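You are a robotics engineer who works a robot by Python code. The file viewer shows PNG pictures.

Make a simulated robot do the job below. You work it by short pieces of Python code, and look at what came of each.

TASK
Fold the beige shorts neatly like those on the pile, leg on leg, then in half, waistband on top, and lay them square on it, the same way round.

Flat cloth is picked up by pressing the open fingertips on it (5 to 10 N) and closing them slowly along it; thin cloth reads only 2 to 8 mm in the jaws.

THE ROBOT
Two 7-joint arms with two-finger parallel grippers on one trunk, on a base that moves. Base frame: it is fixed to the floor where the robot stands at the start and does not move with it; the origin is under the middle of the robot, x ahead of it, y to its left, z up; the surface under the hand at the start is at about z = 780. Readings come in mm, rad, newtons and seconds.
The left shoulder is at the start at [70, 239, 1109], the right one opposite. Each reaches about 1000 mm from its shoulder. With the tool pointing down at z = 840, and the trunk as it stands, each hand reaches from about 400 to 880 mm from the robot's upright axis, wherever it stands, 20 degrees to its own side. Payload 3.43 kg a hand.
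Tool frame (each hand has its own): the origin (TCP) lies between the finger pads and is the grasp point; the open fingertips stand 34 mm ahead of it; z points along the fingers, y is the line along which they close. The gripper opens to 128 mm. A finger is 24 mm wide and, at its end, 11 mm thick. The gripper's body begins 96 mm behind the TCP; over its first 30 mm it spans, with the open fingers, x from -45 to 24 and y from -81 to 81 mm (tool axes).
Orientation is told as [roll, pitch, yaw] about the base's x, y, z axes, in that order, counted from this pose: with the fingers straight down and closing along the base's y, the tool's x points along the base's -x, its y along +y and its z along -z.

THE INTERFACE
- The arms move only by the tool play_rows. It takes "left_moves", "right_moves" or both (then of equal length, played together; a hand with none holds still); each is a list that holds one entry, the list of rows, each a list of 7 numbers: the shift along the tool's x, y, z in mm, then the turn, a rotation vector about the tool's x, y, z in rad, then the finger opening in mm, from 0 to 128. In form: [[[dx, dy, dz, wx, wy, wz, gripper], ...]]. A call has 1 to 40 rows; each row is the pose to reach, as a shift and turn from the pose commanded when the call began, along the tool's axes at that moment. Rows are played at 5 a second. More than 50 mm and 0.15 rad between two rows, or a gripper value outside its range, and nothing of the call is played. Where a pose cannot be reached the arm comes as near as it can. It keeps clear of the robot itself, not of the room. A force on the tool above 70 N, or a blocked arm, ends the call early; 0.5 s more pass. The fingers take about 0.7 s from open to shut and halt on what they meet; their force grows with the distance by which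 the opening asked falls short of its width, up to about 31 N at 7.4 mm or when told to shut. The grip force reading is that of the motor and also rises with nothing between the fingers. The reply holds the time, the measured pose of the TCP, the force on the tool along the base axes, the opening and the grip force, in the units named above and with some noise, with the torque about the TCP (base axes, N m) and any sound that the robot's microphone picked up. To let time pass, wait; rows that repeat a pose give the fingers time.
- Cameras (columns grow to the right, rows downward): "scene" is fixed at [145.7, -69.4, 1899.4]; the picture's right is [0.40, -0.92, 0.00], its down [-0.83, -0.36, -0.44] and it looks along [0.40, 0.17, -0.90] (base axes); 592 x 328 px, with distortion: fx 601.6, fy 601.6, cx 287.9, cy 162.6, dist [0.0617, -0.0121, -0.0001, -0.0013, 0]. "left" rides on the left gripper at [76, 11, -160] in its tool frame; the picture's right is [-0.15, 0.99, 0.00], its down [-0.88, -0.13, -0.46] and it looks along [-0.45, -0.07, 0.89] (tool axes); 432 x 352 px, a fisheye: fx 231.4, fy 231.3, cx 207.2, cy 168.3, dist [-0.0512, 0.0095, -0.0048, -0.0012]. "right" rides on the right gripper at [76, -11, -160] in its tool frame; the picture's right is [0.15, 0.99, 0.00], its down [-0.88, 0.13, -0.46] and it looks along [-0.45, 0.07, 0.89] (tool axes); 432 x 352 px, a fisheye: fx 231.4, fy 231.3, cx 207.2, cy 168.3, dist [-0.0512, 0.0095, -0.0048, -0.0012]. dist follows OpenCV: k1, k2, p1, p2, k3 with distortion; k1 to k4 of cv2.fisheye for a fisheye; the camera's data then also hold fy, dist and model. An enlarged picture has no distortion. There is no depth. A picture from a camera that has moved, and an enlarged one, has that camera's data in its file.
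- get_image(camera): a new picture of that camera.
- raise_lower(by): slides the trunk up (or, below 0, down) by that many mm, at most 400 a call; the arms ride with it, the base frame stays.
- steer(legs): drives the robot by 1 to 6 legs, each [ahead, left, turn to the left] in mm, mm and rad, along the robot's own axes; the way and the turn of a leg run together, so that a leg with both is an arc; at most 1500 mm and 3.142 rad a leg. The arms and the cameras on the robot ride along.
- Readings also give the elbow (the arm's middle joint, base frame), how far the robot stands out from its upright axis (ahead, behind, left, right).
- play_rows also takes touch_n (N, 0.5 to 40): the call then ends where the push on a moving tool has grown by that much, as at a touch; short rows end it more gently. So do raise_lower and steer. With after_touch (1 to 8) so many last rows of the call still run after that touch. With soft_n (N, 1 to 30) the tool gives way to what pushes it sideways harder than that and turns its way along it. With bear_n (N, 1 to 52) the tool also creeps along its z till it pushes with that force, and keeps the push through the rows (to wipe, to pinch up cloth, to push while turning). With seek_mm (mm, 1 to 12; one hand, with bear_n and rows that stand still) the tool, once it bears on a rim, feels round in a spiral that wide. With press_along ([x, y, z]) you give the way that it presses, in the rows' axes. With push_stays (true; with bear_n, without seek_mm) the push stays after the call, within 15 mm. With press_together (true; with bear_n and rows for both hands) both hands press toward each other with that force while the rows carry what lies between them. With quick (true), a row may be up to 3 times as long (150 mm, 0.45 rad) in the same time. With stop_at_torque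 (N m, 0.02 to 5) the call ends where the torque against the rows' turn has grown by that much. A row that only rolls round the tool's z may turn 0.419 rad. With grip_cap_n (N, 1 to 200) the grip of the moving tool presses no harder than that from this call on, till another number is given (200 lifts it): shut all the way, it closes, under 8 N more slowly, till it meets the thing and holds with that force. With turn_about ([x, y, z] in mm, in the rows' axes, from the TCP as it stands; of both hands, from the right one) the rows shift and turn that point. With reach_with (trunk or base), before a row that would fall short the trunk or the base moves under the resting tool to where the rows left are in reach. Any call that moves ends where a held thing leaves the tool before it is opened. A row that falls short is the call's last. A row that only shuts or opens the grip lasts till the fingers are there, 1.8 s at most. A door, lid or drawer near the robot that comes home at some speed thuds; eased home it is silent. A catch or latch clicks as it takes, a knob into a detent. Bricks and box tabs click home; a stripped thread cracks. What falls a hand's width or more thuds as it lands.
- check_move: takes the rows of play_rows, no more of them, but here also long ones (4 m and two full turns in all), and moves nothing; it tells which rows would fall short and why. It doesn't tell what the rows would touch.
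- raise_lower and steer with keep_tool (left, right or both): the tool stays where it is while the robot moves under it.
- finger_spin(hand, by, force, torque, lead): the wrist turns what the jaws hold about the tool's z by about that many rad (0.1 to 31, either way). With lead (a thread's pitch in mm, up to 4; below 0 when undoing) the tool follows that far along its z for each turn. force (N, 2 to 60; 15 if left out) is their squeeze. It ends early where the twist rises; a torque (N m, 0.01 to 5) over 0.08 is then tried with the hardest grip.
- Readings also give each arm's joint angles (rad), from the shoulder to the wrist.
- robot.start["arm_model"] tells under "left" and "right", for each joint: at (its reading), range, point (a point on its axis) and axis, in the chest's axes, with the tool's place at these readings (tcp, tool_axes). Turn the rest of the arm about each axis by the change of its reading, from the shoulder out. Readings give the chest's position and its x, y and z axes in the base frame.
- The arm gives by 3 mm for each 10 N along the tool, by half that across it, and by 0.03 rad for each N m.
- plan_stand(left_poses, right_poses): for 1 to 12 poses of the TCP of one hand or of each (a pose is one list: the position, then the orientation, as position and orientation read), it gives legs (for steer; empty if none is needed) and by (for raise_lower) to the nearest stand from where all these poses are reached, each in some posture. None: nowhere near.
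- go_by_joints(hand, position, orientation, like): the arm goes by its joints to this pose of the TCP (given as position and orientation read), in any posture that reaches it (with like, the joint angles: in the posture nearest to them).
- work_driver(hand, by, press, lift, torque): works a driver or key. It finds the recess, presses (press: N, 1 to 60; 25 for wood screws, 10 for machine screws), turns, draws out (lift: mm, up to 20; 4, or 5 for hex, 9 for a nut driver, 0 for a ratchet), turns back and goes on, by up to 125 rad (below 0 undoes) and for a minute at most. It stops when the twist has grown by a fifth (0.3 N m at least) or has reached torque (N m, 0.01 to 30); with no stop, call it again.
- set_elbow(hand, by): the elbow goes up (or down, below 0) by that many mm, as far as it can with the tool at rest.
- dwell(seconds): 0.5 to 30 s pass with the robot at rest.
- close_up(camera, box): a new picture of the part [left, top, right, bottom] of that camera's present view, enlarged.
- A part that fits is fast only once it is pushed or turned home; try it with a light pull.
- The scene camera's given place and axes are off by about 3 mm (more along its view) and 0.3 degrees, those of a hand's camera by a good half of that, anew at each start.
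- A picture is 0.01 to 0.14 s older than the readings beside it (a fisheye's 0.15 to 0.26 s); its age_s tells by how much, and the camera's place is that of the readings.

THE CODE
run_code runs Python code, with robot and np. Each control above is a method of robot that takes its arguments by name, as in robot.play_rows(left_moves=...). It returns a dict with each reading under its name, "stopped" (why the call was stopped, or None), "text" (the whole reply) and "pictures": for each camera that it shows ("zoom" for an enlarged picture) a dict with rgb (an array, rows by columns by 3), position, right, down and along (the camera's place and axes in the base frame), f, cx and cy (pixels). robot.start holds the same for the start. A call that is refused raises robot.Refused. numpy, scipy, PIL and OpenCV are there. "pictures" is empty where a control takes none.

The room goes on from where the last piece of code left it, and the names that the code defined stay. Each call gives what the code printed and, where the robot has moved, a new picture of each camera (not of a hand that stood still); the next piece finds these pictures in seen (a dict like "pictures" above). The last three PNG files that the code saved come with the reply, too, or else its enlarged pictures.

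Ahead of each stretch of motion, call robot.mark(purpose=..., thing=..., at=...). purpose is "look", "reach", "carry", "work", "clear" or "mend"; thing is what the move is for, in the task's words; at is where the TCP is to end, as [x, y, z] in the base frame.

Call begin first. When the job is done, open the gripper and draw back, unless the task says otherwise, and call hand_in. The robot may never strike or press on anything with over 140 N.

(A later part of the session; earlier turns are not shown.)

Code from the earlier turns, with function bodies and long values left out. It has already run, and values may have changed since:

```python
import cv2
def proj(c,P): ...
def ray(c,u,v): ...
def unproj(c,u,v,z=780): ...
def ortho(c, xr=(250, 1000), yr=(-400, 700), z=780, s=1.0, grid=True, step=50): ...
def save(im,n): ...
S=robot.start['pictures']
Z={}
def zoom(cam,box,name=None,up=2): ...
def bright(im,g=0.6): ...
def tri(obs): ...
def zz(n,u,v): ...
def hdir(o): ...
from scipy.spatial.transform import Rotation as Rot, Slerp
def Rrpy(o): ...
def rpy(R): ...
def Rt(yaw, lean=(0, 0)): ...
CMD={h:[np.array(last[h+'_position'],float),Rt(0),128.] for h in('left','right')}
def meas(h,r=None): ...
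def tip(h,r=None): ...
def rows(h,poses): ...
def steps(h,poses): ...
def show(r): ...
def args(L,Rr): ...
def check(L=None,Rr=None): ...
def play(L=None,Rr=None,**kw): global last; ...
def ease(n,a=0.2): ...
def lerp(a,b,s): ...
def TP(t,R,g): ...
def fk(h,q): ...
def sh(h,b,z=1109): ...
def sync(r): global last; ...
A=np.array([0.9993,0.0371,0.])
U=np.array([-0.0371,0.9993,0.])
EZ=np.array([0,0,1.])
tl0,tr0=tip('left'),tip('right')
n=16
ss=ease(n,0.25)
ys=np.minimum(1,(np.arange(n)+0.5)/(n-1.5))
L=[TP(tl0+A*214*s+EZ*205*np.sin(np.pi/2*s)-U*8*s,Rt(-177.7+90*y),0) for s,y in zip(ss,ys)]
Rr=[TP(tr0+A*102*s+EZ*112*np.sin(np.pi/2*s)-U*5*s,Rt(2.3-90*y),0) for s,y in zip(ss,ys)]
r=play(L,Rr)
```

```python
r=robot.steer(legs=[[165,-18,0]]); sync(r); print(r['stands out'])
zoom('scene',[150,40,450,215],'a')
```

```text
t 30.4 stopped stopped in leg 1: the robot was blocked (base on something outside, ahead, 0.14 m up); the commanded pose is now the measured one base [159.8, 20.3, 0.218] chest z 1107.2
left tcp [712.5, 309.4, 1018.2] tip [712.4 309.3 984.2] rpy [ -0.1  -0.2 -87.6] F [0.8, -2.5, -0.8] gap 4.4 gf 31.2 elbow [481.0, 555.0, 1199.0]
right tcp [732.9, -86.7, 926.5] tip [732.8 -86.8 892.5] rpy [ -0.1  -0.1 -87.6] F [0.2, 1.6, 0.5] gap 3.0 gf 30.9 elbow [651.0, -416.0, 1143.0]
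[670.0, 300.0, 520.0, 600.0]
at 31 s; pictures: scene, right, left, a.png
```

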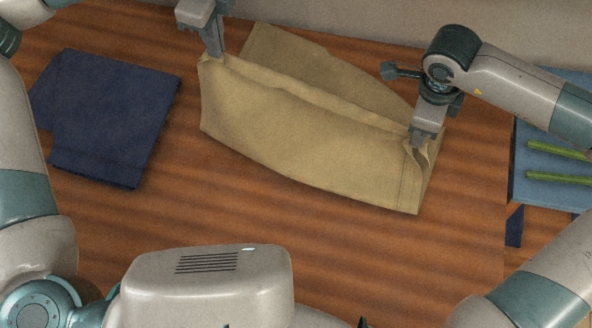

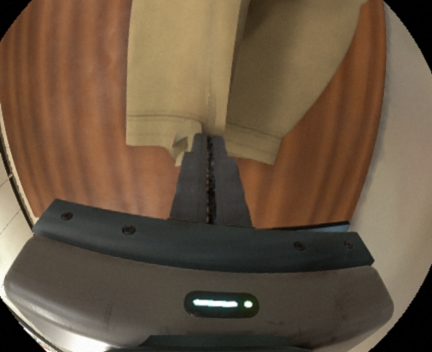

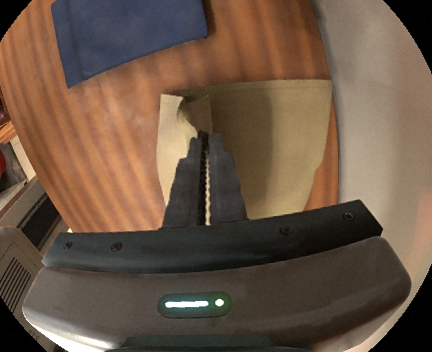

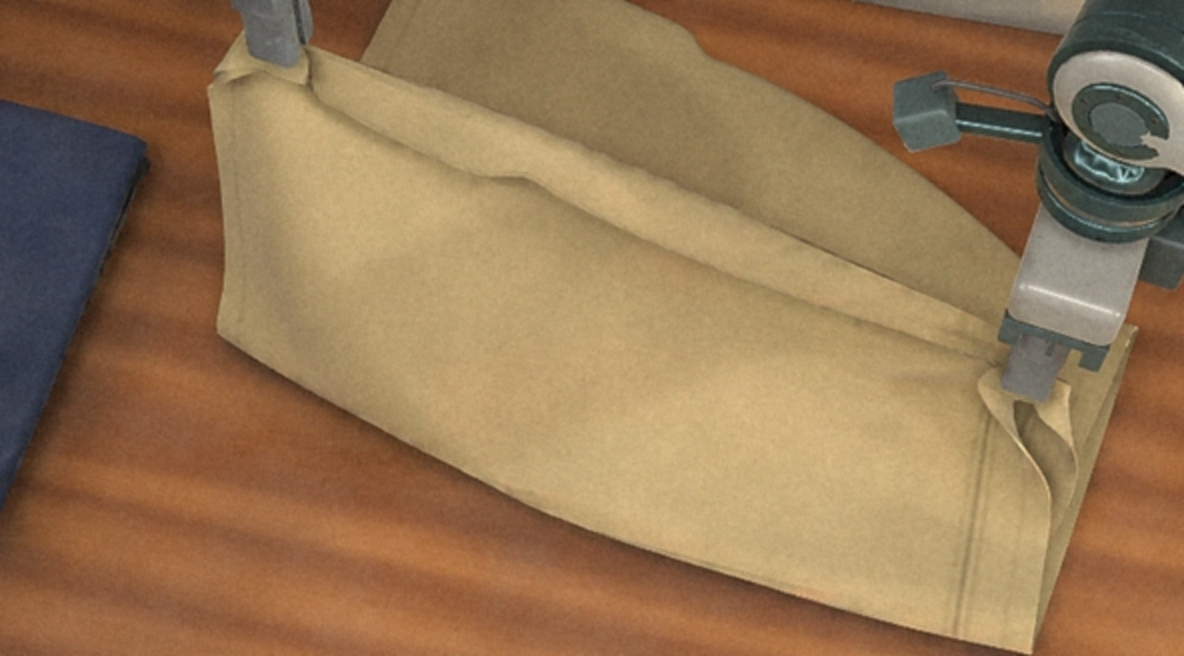

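```python
NW=np.array([0.979,0.204,0]); N2=np.array([-0.204,0.979,0])
def wallgap(p,R,g=40):
    pts=[[x,y,z] for x in(-45,24) for y in(-81,81) for z in(-96,-126)]+[[x,y,34] for x in(-12,12) for y in(-g/2-11,g/2+11)]+[[x,y,z] for x in(-55,100) for y in(-45,45) for z in(-140,-190)]+[[x,y,z] for x in(-70,70) for y in(-70,70) for z in(-200,-290)]
    W=np.array(pts)@R.T+p; return 1012-(W@NW).max()
tl,tr=tip('left'),tip('right')
n=18; ss=ease(n,0.25); ys=(np.arange(n)+1)/n
eL=np.array([935,303,799.]); eR=np.array([835,-81,799.])
def arc(a,b,s):
    p=lerp(a,b,s); p[2]=b[2]+(a[2]-b[2])*np.cos(np.pi/2*s); return p
L=[TP(arc(tl,eL,s),Rt(lerp(-87.7,6,y),(20*min(1,s*1.2)*0.979,20*min(1,s*1.2)*0.204)),0) for s,y in zip(ss,ys)]
Rr=[TP(arc(tr,eR,s),Rt(lerp(-87.7,-177.7,y)),0) for s,y in zip(ss,ys)]
print([round(wallgap(p,R,6)) for p,R,g in L],[round(wallgap(p,R,6)) for p,R,g in Rr][-1])
check(L,Rr)
```

```text
[166, 162, 150, 137, 124, 112, 101, 90, 80, 72, 63, 56, 49, 42, 33, 28, 25, 22] 105
left 18 max step 23.8 mm 0.095 rad
right 18 max step 11.8 mm 0.089 rad
every row is in reach
at 33 s; pictures: scene, right, left
```

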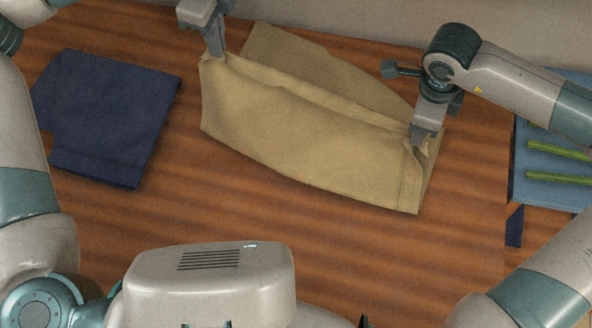

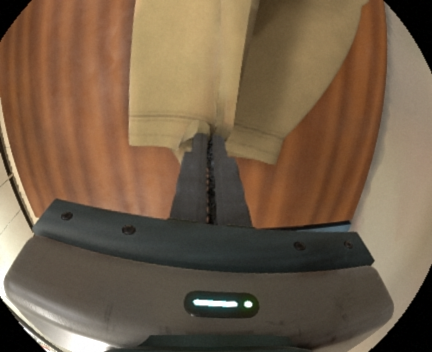

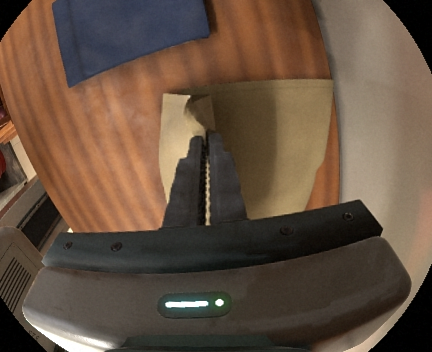

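```python
zoom('left',[290,55,370,125],'l1'); zoom('right',[235,115,305,180],'r1')
a=ortho(Z['l1'],xr=(880,990),yr=(290,400),z=785,s=5,step=10); b=ortho(Z['r1'],xr=(780,890),yr=(-170,-60),z=788,s=5,step=10)
save(np.hstack([a,b]),'a.png')
```

```text
at 33 s; pictures: l1.png, r1.png, a.png
```

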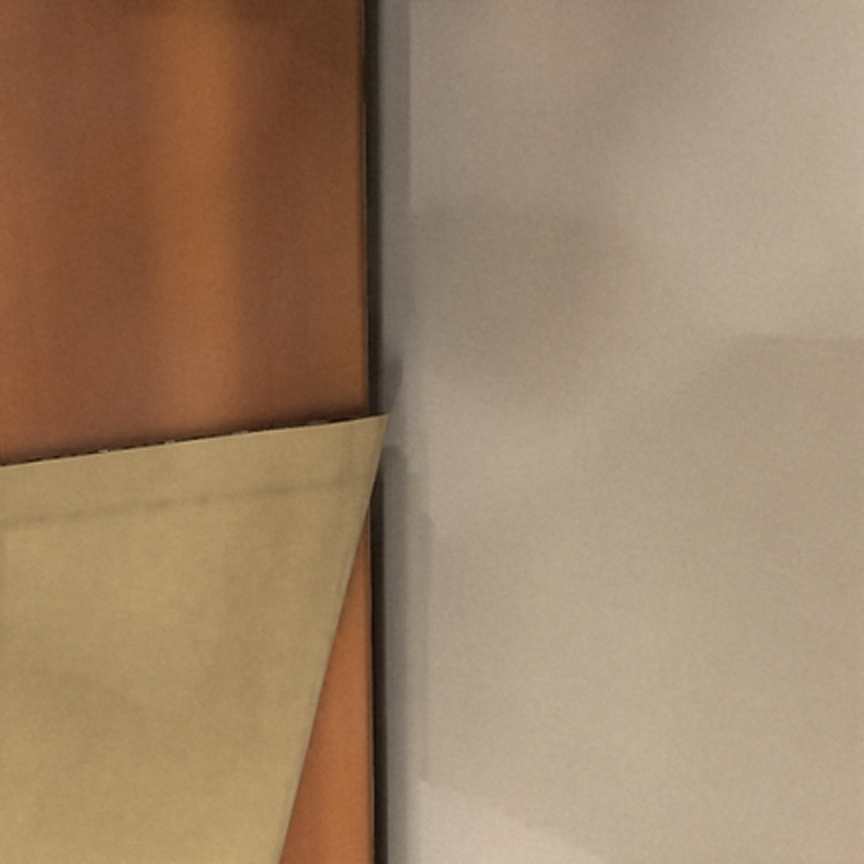

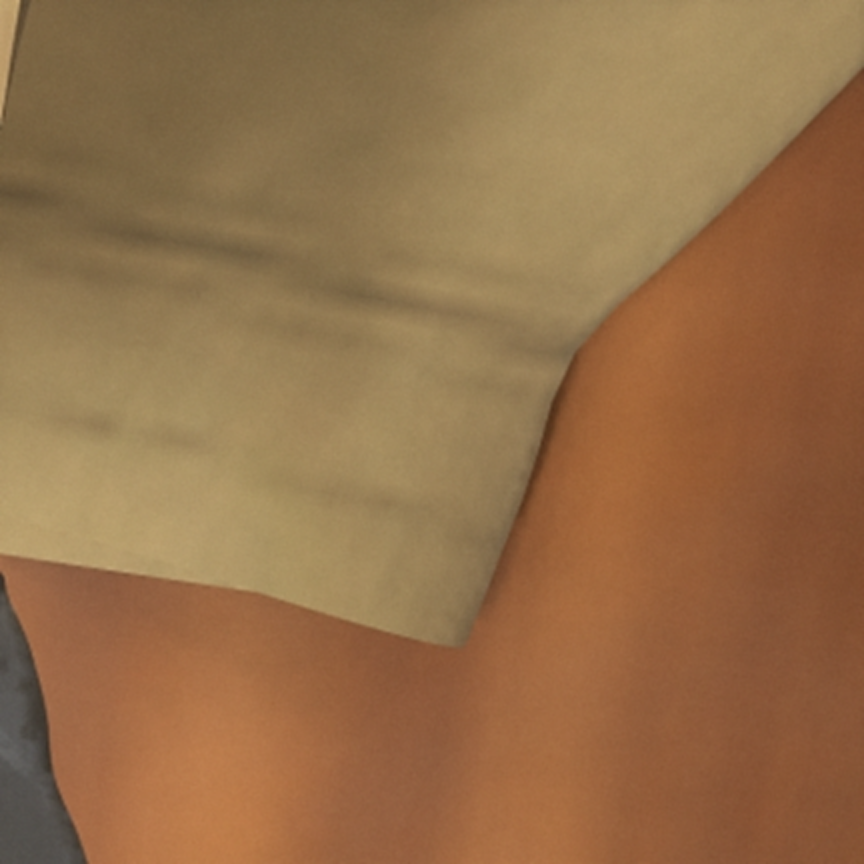

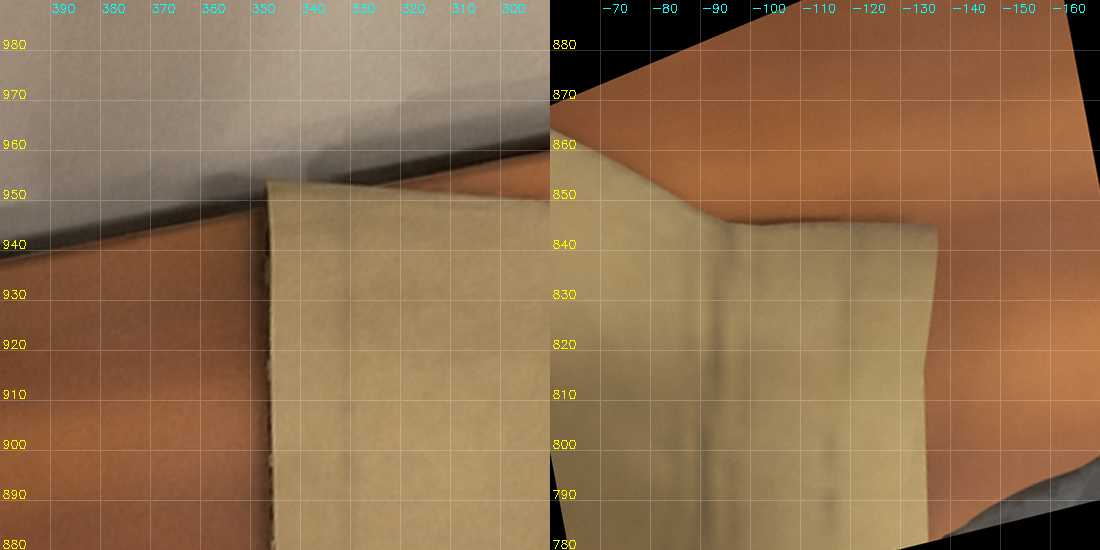

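```python
zoom('scene',[190,5,380,115],'s2b')
save(np.hstack([ortho(Z['s2'],xr=(880,990),yr=(290,400),z=785,s=5,step=10),ortho(Z['s2b'],xr=(880,990),yr=(290,400),z=785,s=5,step=10)]),'a.png')
lc=robot.get_image(camera='left')['pictures']['left']
save(bright(ortho(lc,xr=(420,780),yr=(300,560),z=803,s=2.5,step=20)),'b.png')
# where do the fingertips project in the scene?
zs=zoom('scene',[170,0,270,75],'s7'); im=cv2.resize(zs['rgb'],None,fx=2,fy=2)
for h in('left',):
    p,R=meas(h)
    for q in([0,0,34],[12,13,34],[-12,13,34],[12,-13,34],[-12,-13,34]):
        u=proj(zs,p+R@q)*2; cv2.circle(im,(int(u[0]),int(u[1])),3,(255,0,0),-1)
save(im,'c.png')
```

```text
at 33 s; pictures: b.png, s7.png, c.png
```

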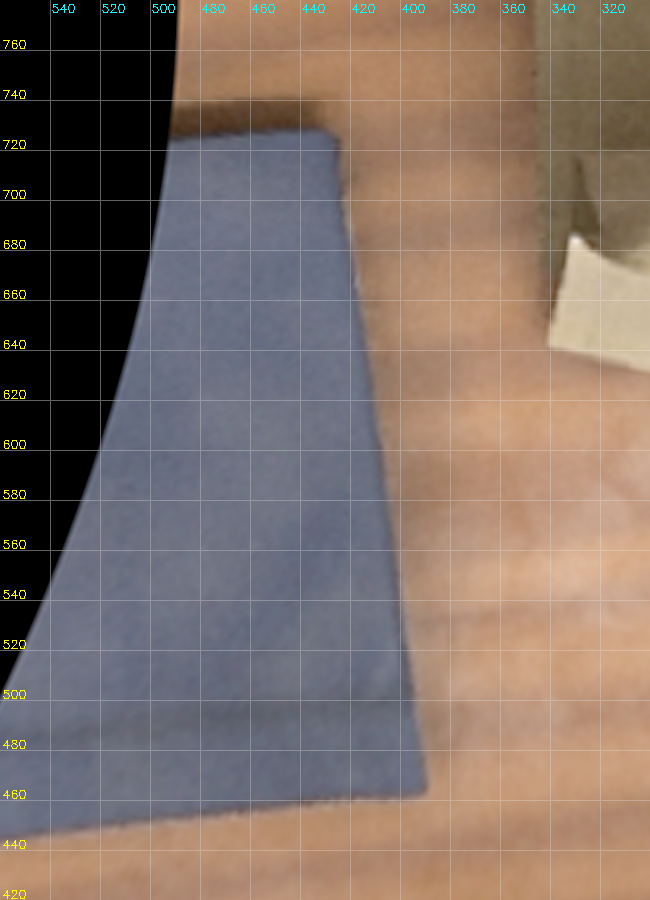

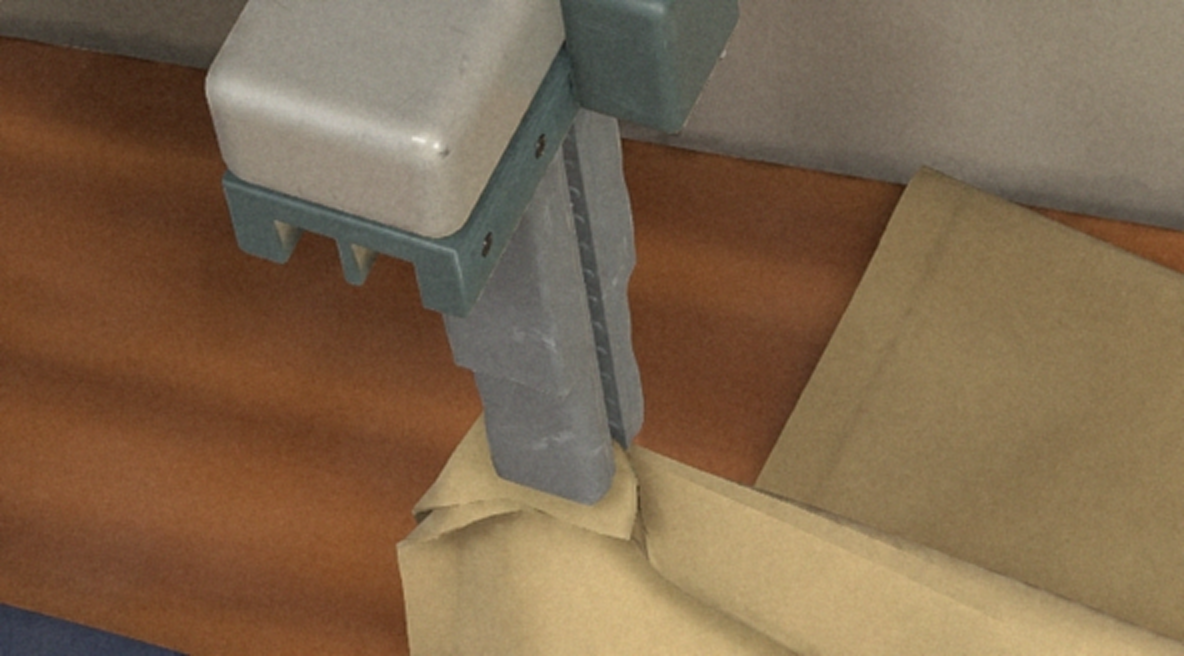

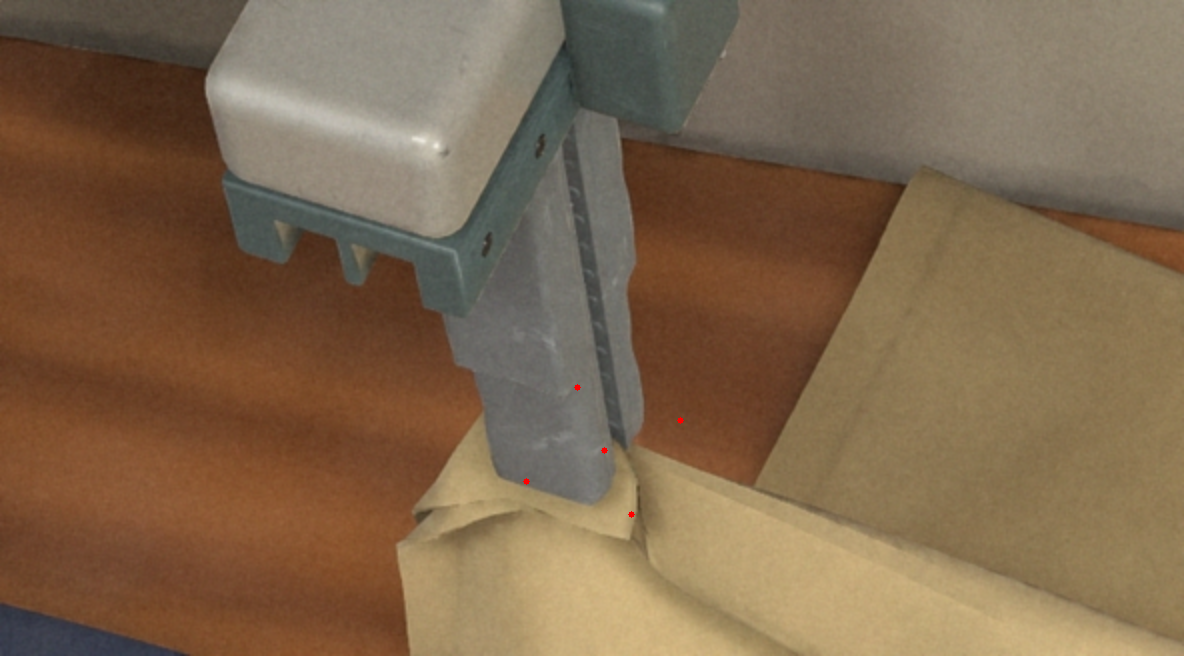

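View /workdir/runs/start0/a.png

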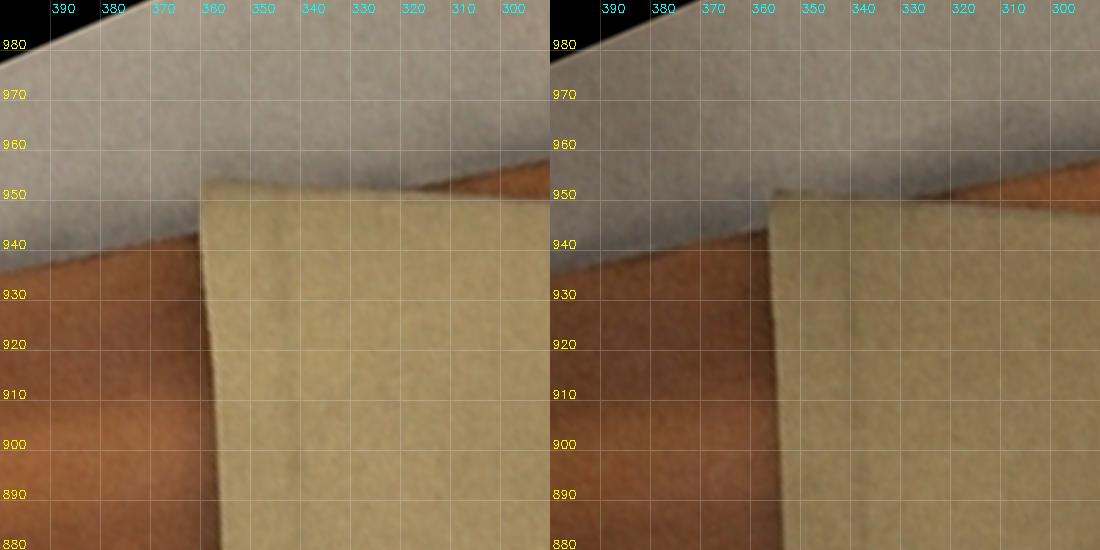

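```python
eL=np.array([935,298,799.]); eR=np.array([832,-87,799.])
L=[TP(arc(tl,eL,s),Rt(lerp(-87.7,6,y),(20*min(1,s*1.2)*0.979,20*min(1,s*1.2)*0.204)),0) for s,y in zip(ss,ys)]
Rr=[TP(arc(tr,eR,s),Rt(lerp(-87.7,-177.7,y)),0) for s,y in zip(ss,ys)]
r=play(L,Rr)
zoom('scene',[180,0,480,215],'a'); zoom('left',[130,70,330,230],'b'); zoom('right',[100,60,300,230],'c')
```

```text
t 36.9 stopped None base [160.0, 19.9, 0.218] chest z 1107.9
left tcp [923.2, 294.2, 832.1] tip [934.6 296.6 800.1] rpy [  2.1 -19.9   5.6] F [-1.1, -2.2, 0.6] gap 4.4 gf 31.2 elbow [557.0, 462.0, 1085.0]
right tcp [831.8, -86.3, 834.4] tip [831.8 -86.2 800.4] rpy [  -0.1    0.  -177.5] F [-1.2, 2.8, 1.6] gap 3.0 gf 30.8 elbow [669.0, -385.0, 1098.0]
at 37 s; pictures: scene, right, left, a.png, b.png, c.png
```

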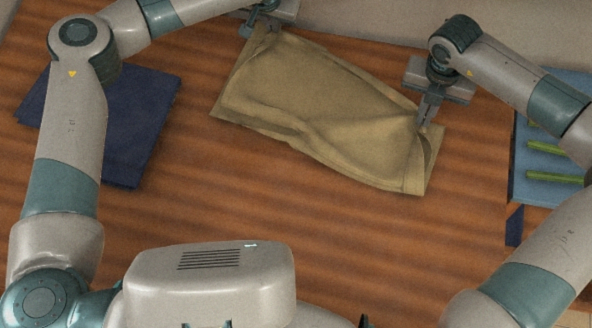

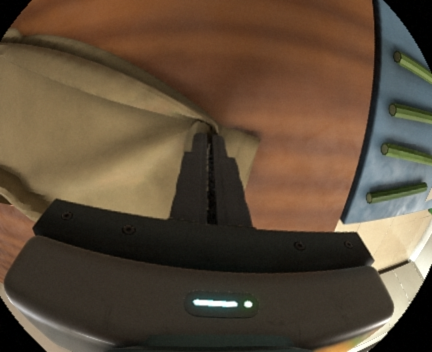

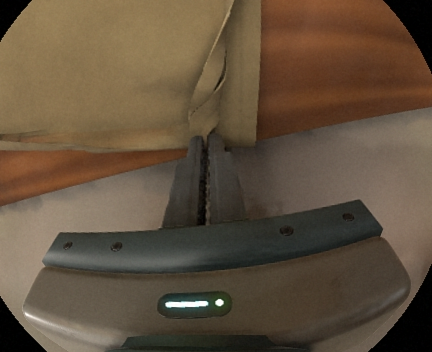

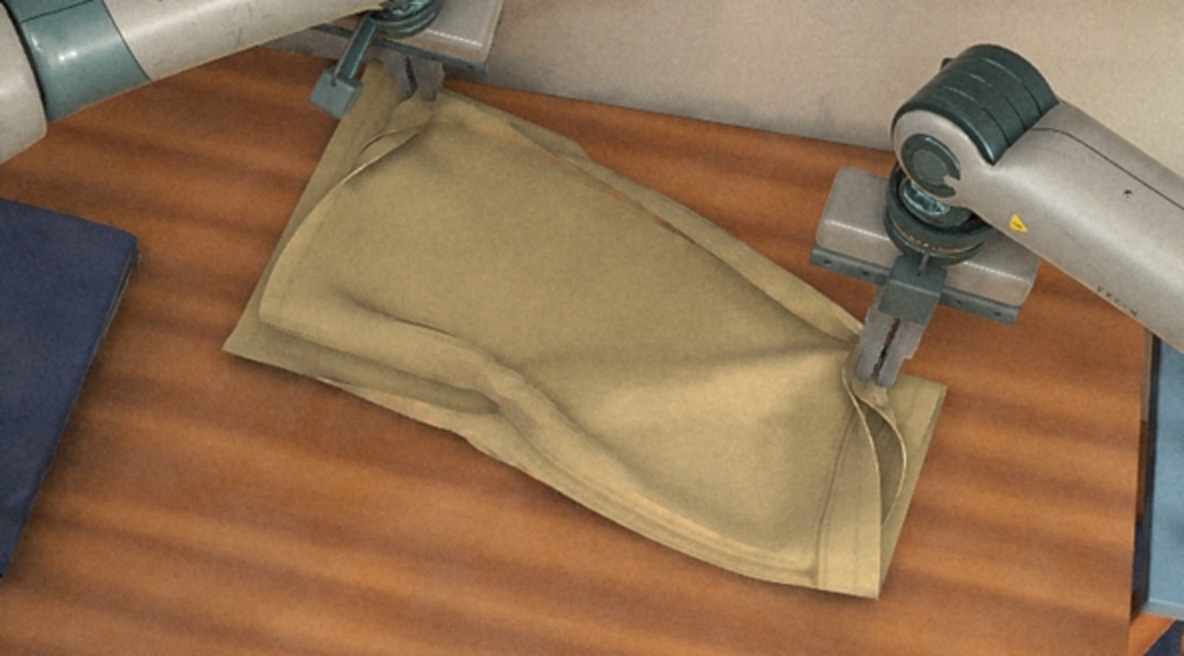

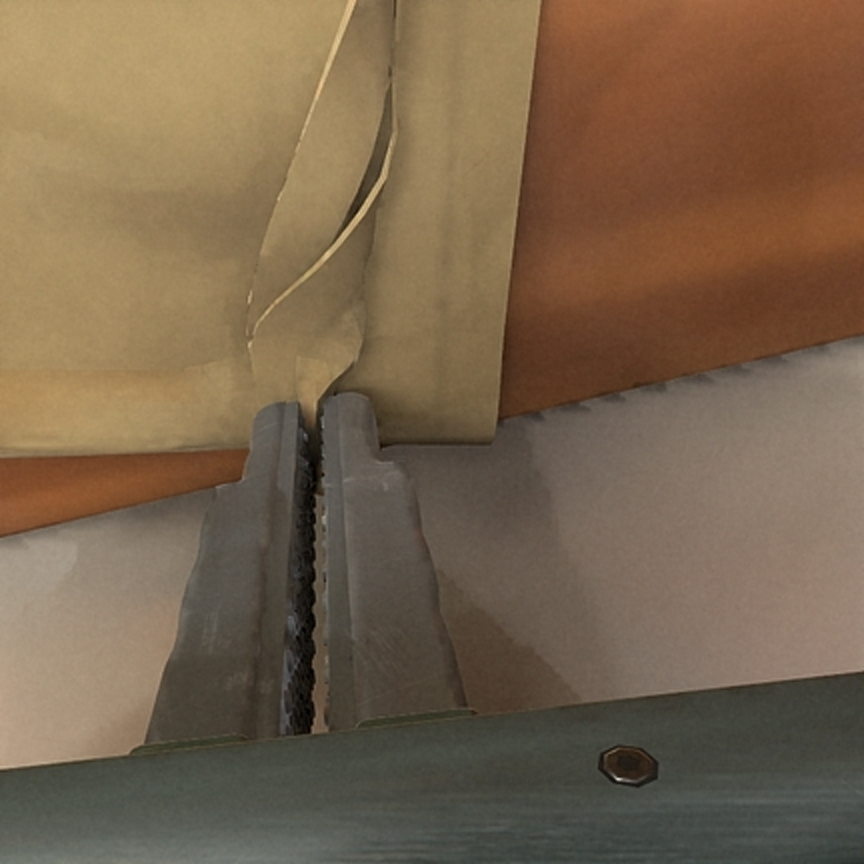

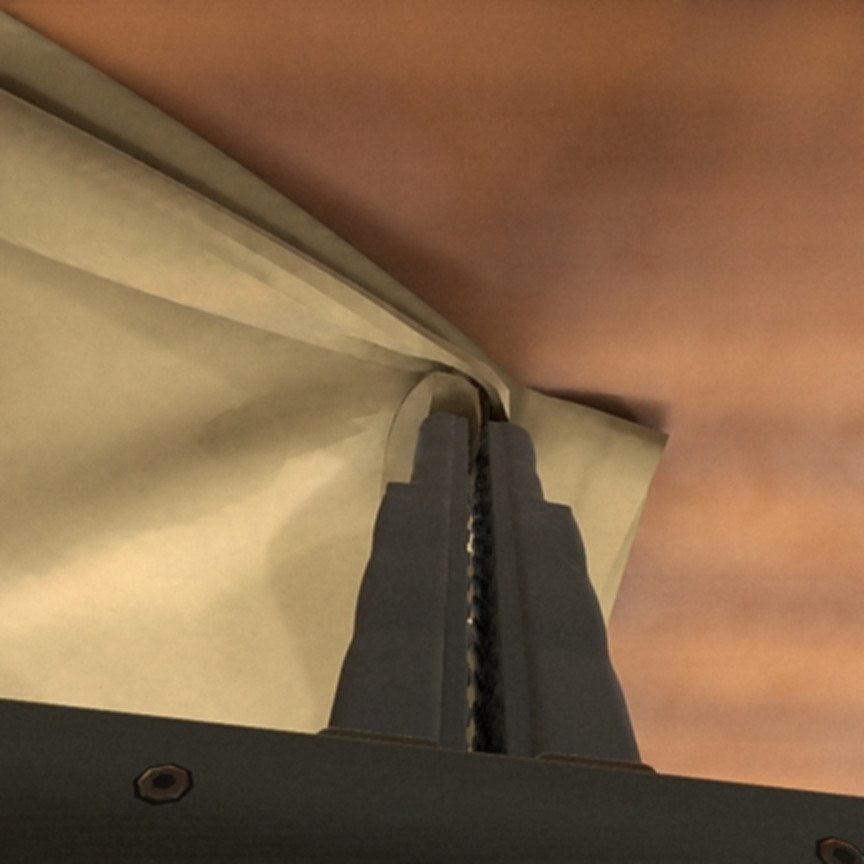

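```python
# small correction of the scene camera from points measured by the hand cameras
from scipy.optimize import least_squares
cor=[(zz('s1',133,403),[317.5,330.8,785]),(zz('s3',627,602),[454.3,-146.3,789]),(zz('p1',955,550),[463.2,389.5,802]),(zz('p1',55,270),[443.5,585,802])]
c=Z['s2b']; u=proj(c,[952,356,785]); cor.append(((c,u[0],u[1]),[953.3,347.5,785]))
def fixcam(c,x):
    Rm=Rot.from_rotvec(x[:3]/1000).as_matrix(); d=dict(c)
    for k in('right','down','along'): d[k]=Rm@c[k]
    d['position']=c['position']+x[3:]; return d
def res(x): return np.r_[np.concatenate([(unproj(fixcam(c,x),u,v,P[2])-P)[:2] for (c,u,v),P in cor])/1.5,x[:3]/5,x[3:]/3]
XS=least_squares(res,np.zeros(6)).x; print(XS,res(XS)[:10]*1.5)
def sc(box=None):
    c=robot.get_image(camera='scene')['pictures']['scene'] if box is None else zoom('scene',box)
    return fixcam(c,XS)
def mosaic(xr,yr,z=790,s=2,step=50,k=2):
    out=None
    xs=np.linspace(xr[1],xr[0],k+1); ys=np.linspace(yr[1],yr[0],k+1); rowsI=[]
    c0=fixcam(S['scene'],XS)
    for i in range(k):
        for j in range(k):
            uv=proj(c0,[[x,y,z] for x in xs[i:i+2] for y in ys[j:j+2]])
            b=[max(0,uv[:,0].min()-3),max(0,uv[:,1].min()-3),min(592,uv[:,0].max()+3),min(328,uv[:,1].max()+3)]
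            im=ortho(sc([float(int(v)) for v in b]),xr,yr,z,s,True,step)
            if out is None: out=im.copy()
            r0,r1=int((xr[1]-xs[i])*s),int((xr[1]-xs[i+1])*s); c_0,c_1=int((yr[1]-ys[j])*s),int((yr[1]-ys[j+1])*s)
            out[r0:r1,c_0:c_1]=im[r0:r1,c_0:c_1]
    return out
save(mosaic((600,1000),(-180,400)),'a.png')
zoom('scene',[200,85,330,165],'b'); zoom('left',[20,0,280,110],'c')
```

```text
[-1.4  1.3 -5.1  0.2 -0.9  2. ] [ 1.9  0.5 -1.   0.2 -1.6 -2.   0.7 -0.6 -0.   2.1]
at 37 s; pictures: a.png, b.png, c.png
```

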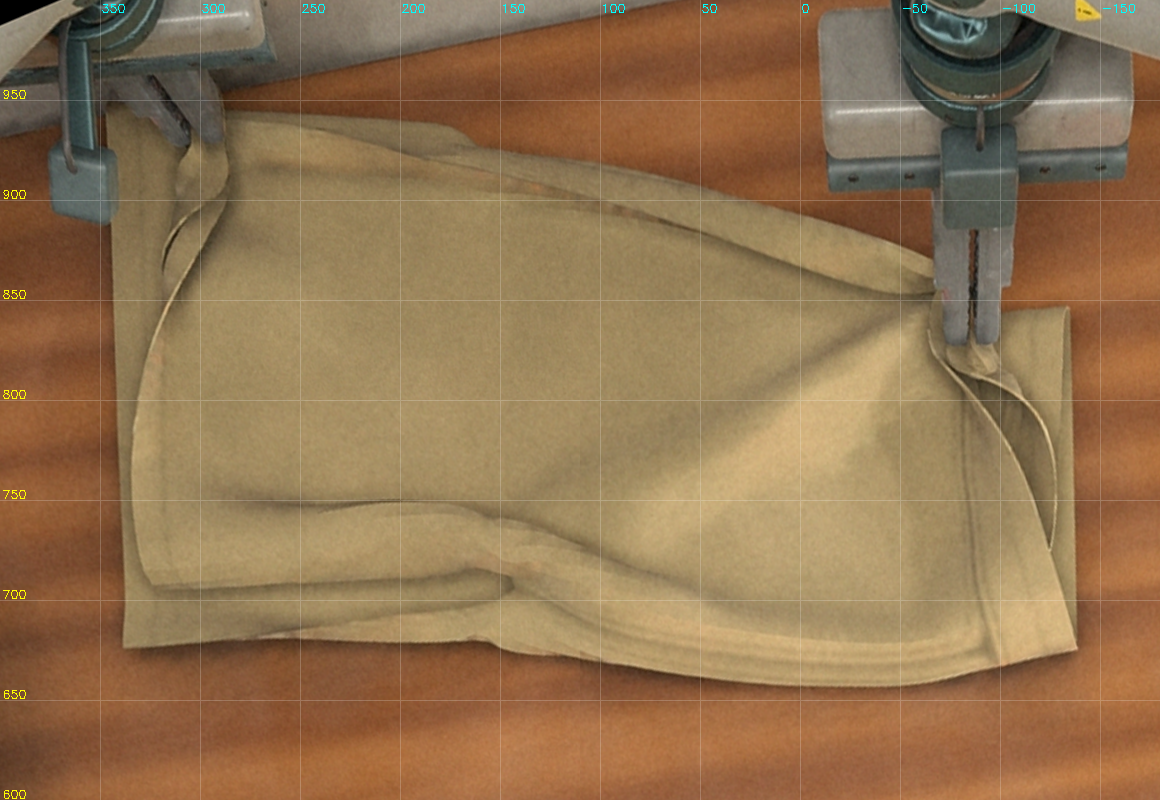

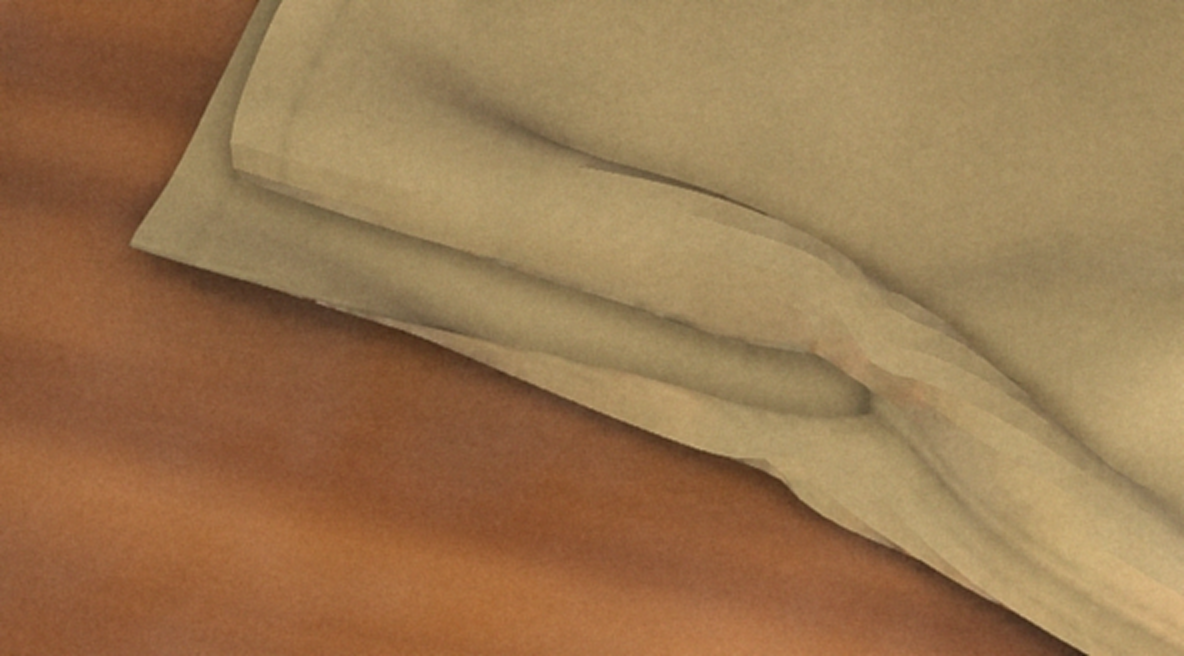

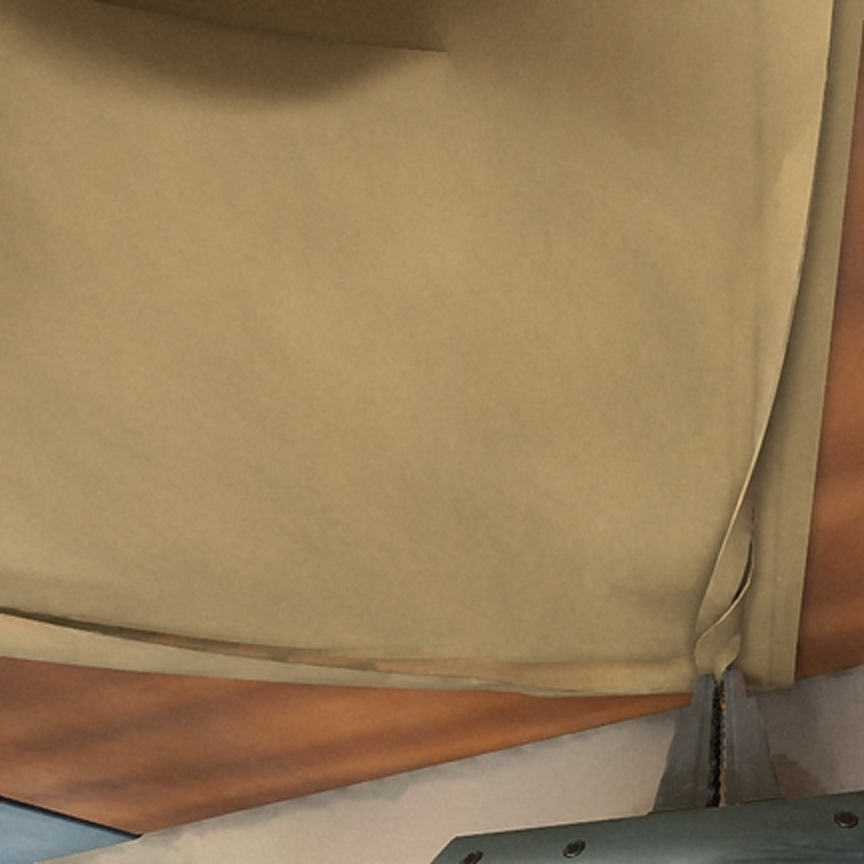

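```python
zoom('right',[0,100,110,260],'a'); zoom('left',[60,0,290,40],'b'); 
save(np.vstack([ortho(robot.get_image(camera='left')['pictures']['left'],(600,1000),(-180,400),790,1.5),ortho(robot.get_image(camera='right')['pictures']['right'],(600,1000),(-180,400),790,1.5)]),'c.png')
```

```text
at 37 s; pictures: a.png, b.png, c.png
```

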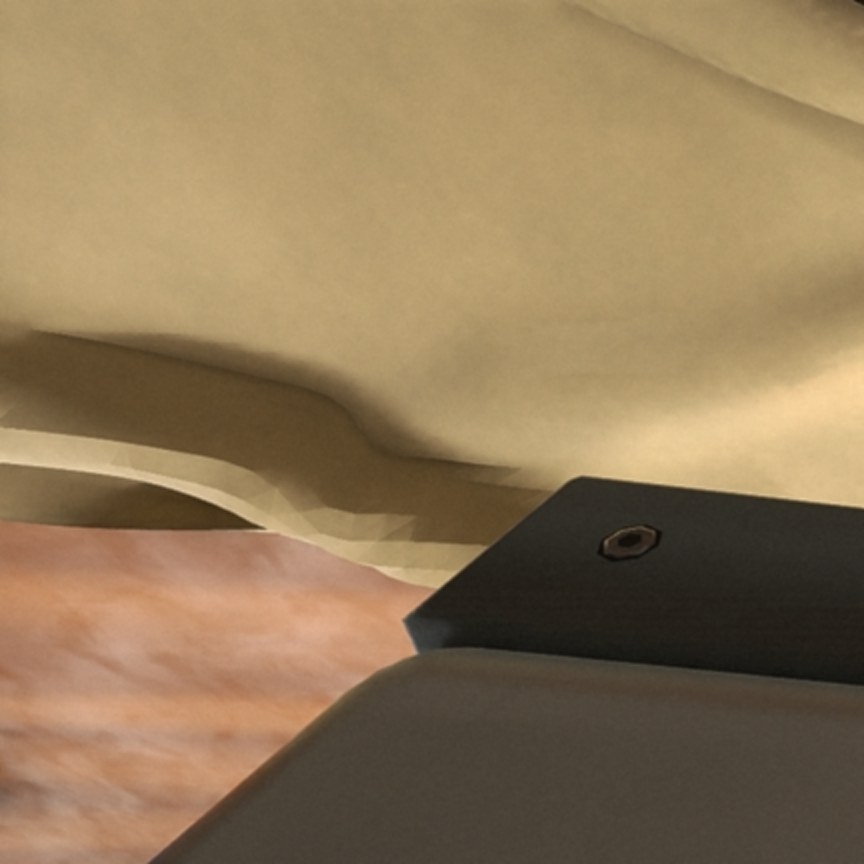

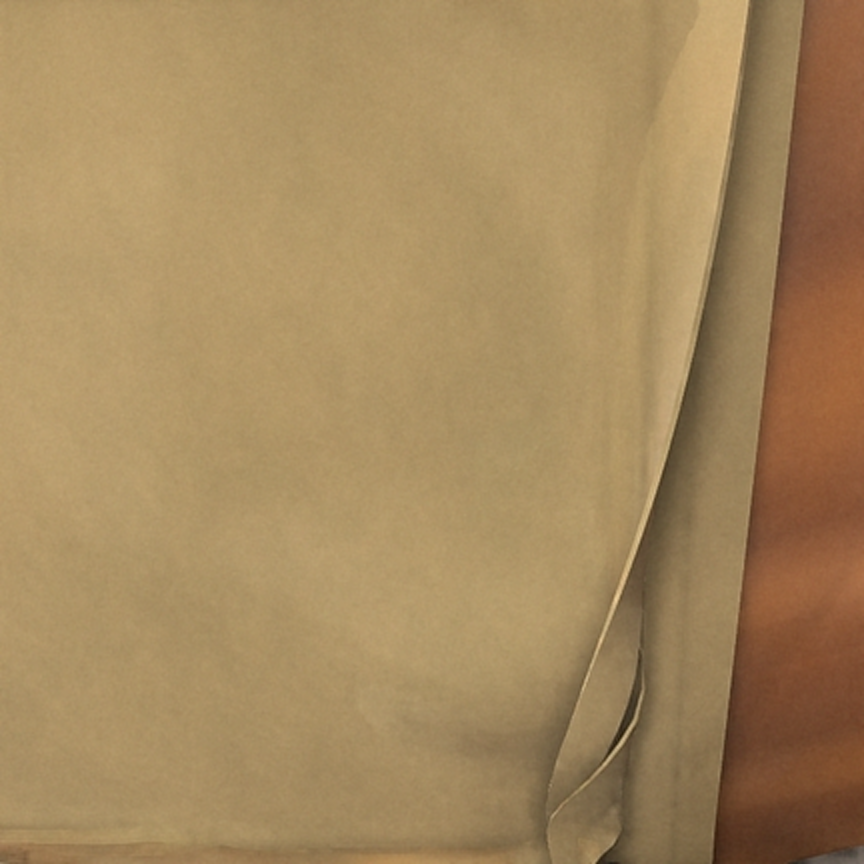

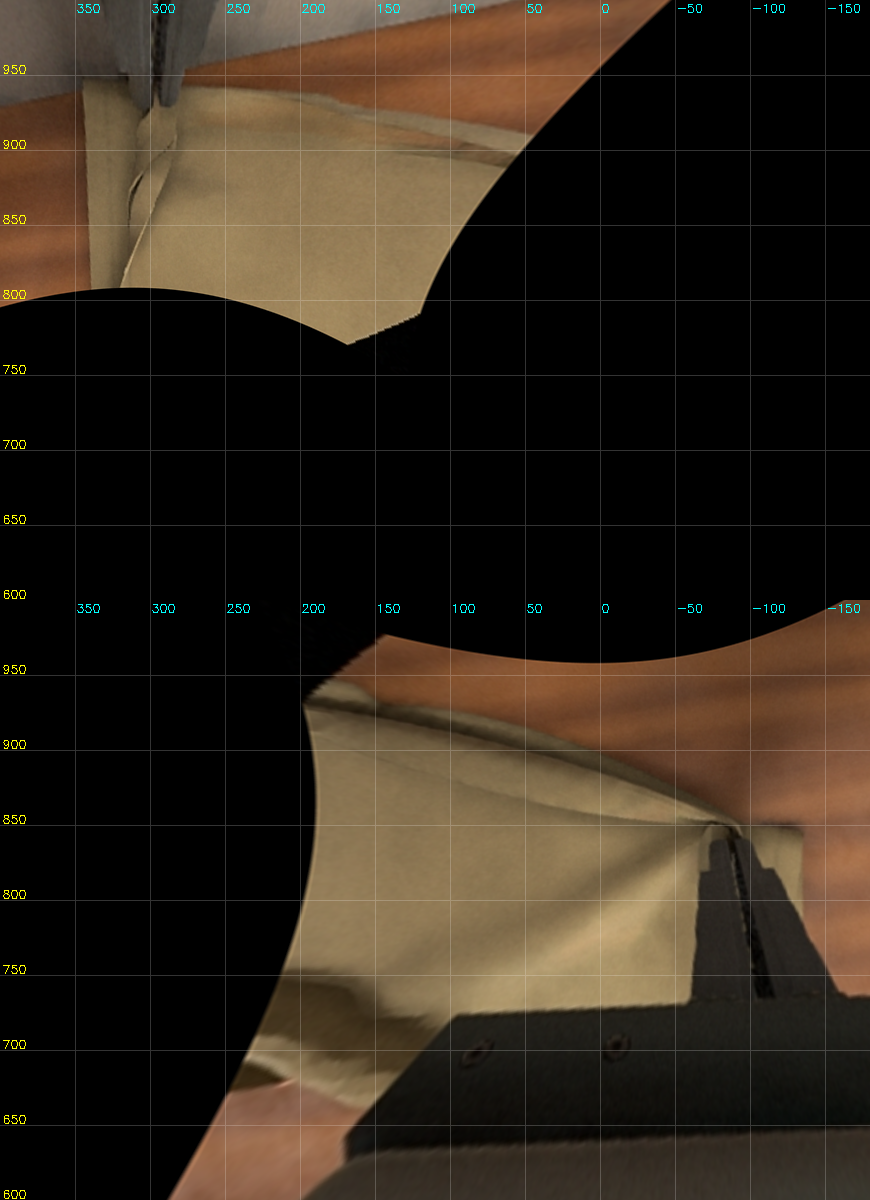

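```python
robot.mark(purpose='clear',thing='corners of the beige shorts',at=[900,335,890])
pl,Rl,_=CMD['left']; pr,Rq,_=CMD['right']
seq=[(4,0,12,0),(9,-2,22,0),(15,-3,32,0),(24,-3,32,0),(33,-2,32,0),(40,6,32,2),(43,28,32,10),(44,52,32,20),(44,60,32,24)]
L=[(pl+N2*d+EZ*z-NW*b,Rl,g) for d,z,g,b in seq]
Rr=[(pr-U*d+EZ*z-A*b,Rq,g) for d,z,g,b in seq]
print([round(wallgap(*p)) for p in L])
r=play(L,Rr)
save(mosaic((600,1000),(-180,400)),'a.png')
```

```text
[23, 23, 22, 22, 22, 24, 32, 42, 46]
t 40.1 stopped None base [160.0, 19.8, 0.218] chest z 1106.3
left tcp [890.4, 334.3, 891.5] tip [901.8 336.7 859.5] rpy [  2.2 -19.9   5.6] F [0.0, -0.6, -1.3] gap 32.2 gf 0.1 elbow [529.0, 511.0, 1123.0]
right tcp [809.3, -131.0, 893.4] tip [ 809.2 -130.9  859.4] rpy [  -0.1   -0.1 -177.7] F [-0.2, 0.0, 0.1] gap 32.2 gf 0.1 elbow [644.0, -430.0, 1128.0]
at 40 s; pictures: scene, right, left, a.png
```

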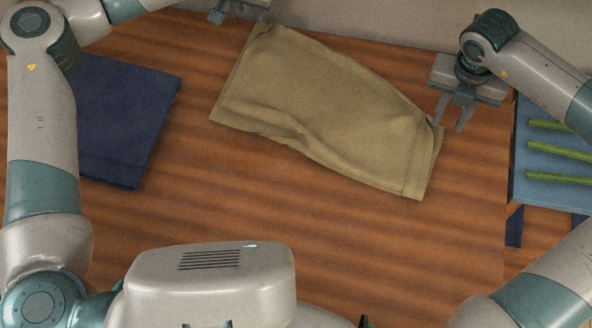

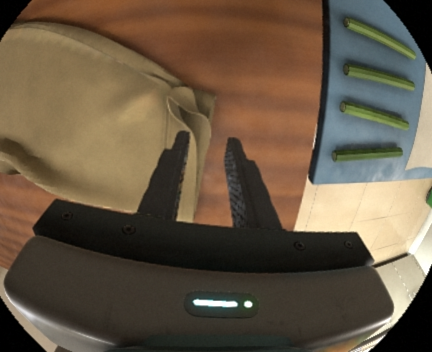

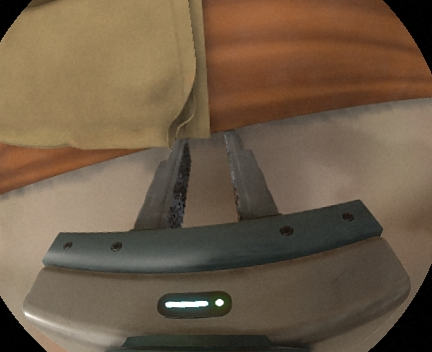

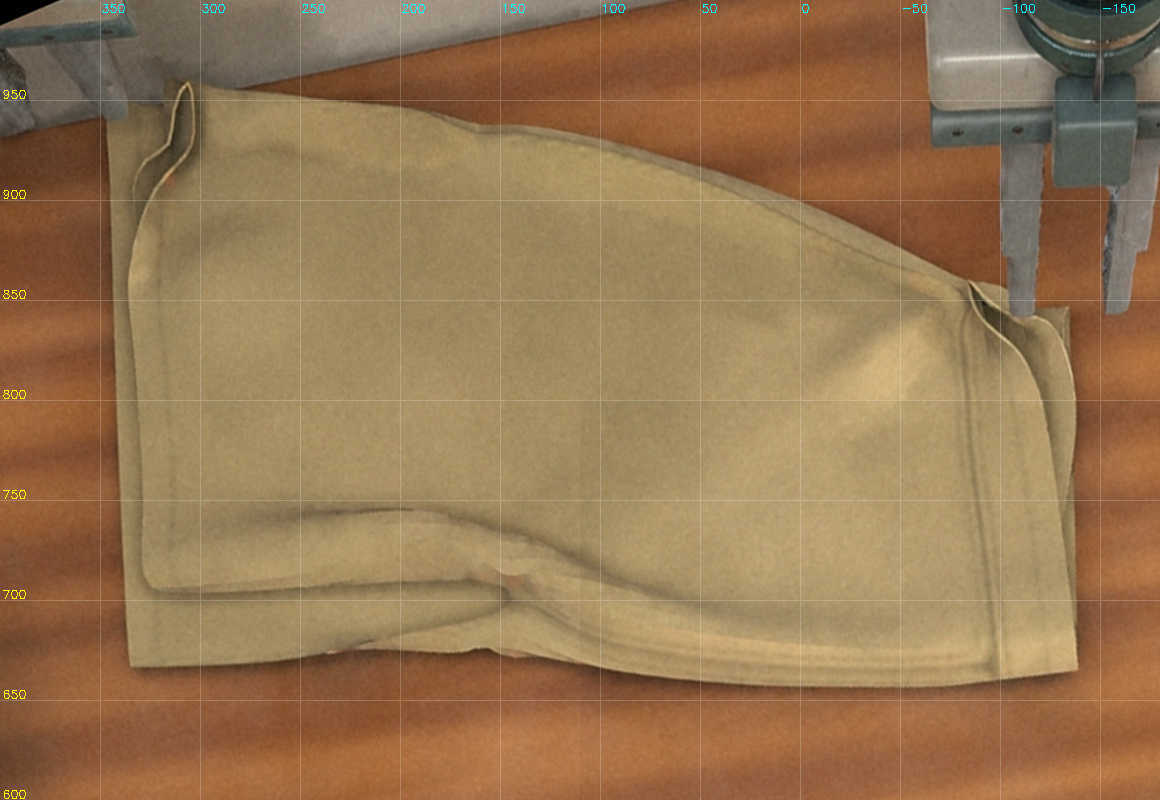

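```python
r=robot.dwell(seconds=2); last=r
save(mosaic((600,1000),(-180,400)),'a.png')
zoom('left',[130,70,240,170],'b'); zoom('right',[130,60,240,170],'c')
```

```text
at 42 s; pictures: scene, a.png, b.png, c.png
```

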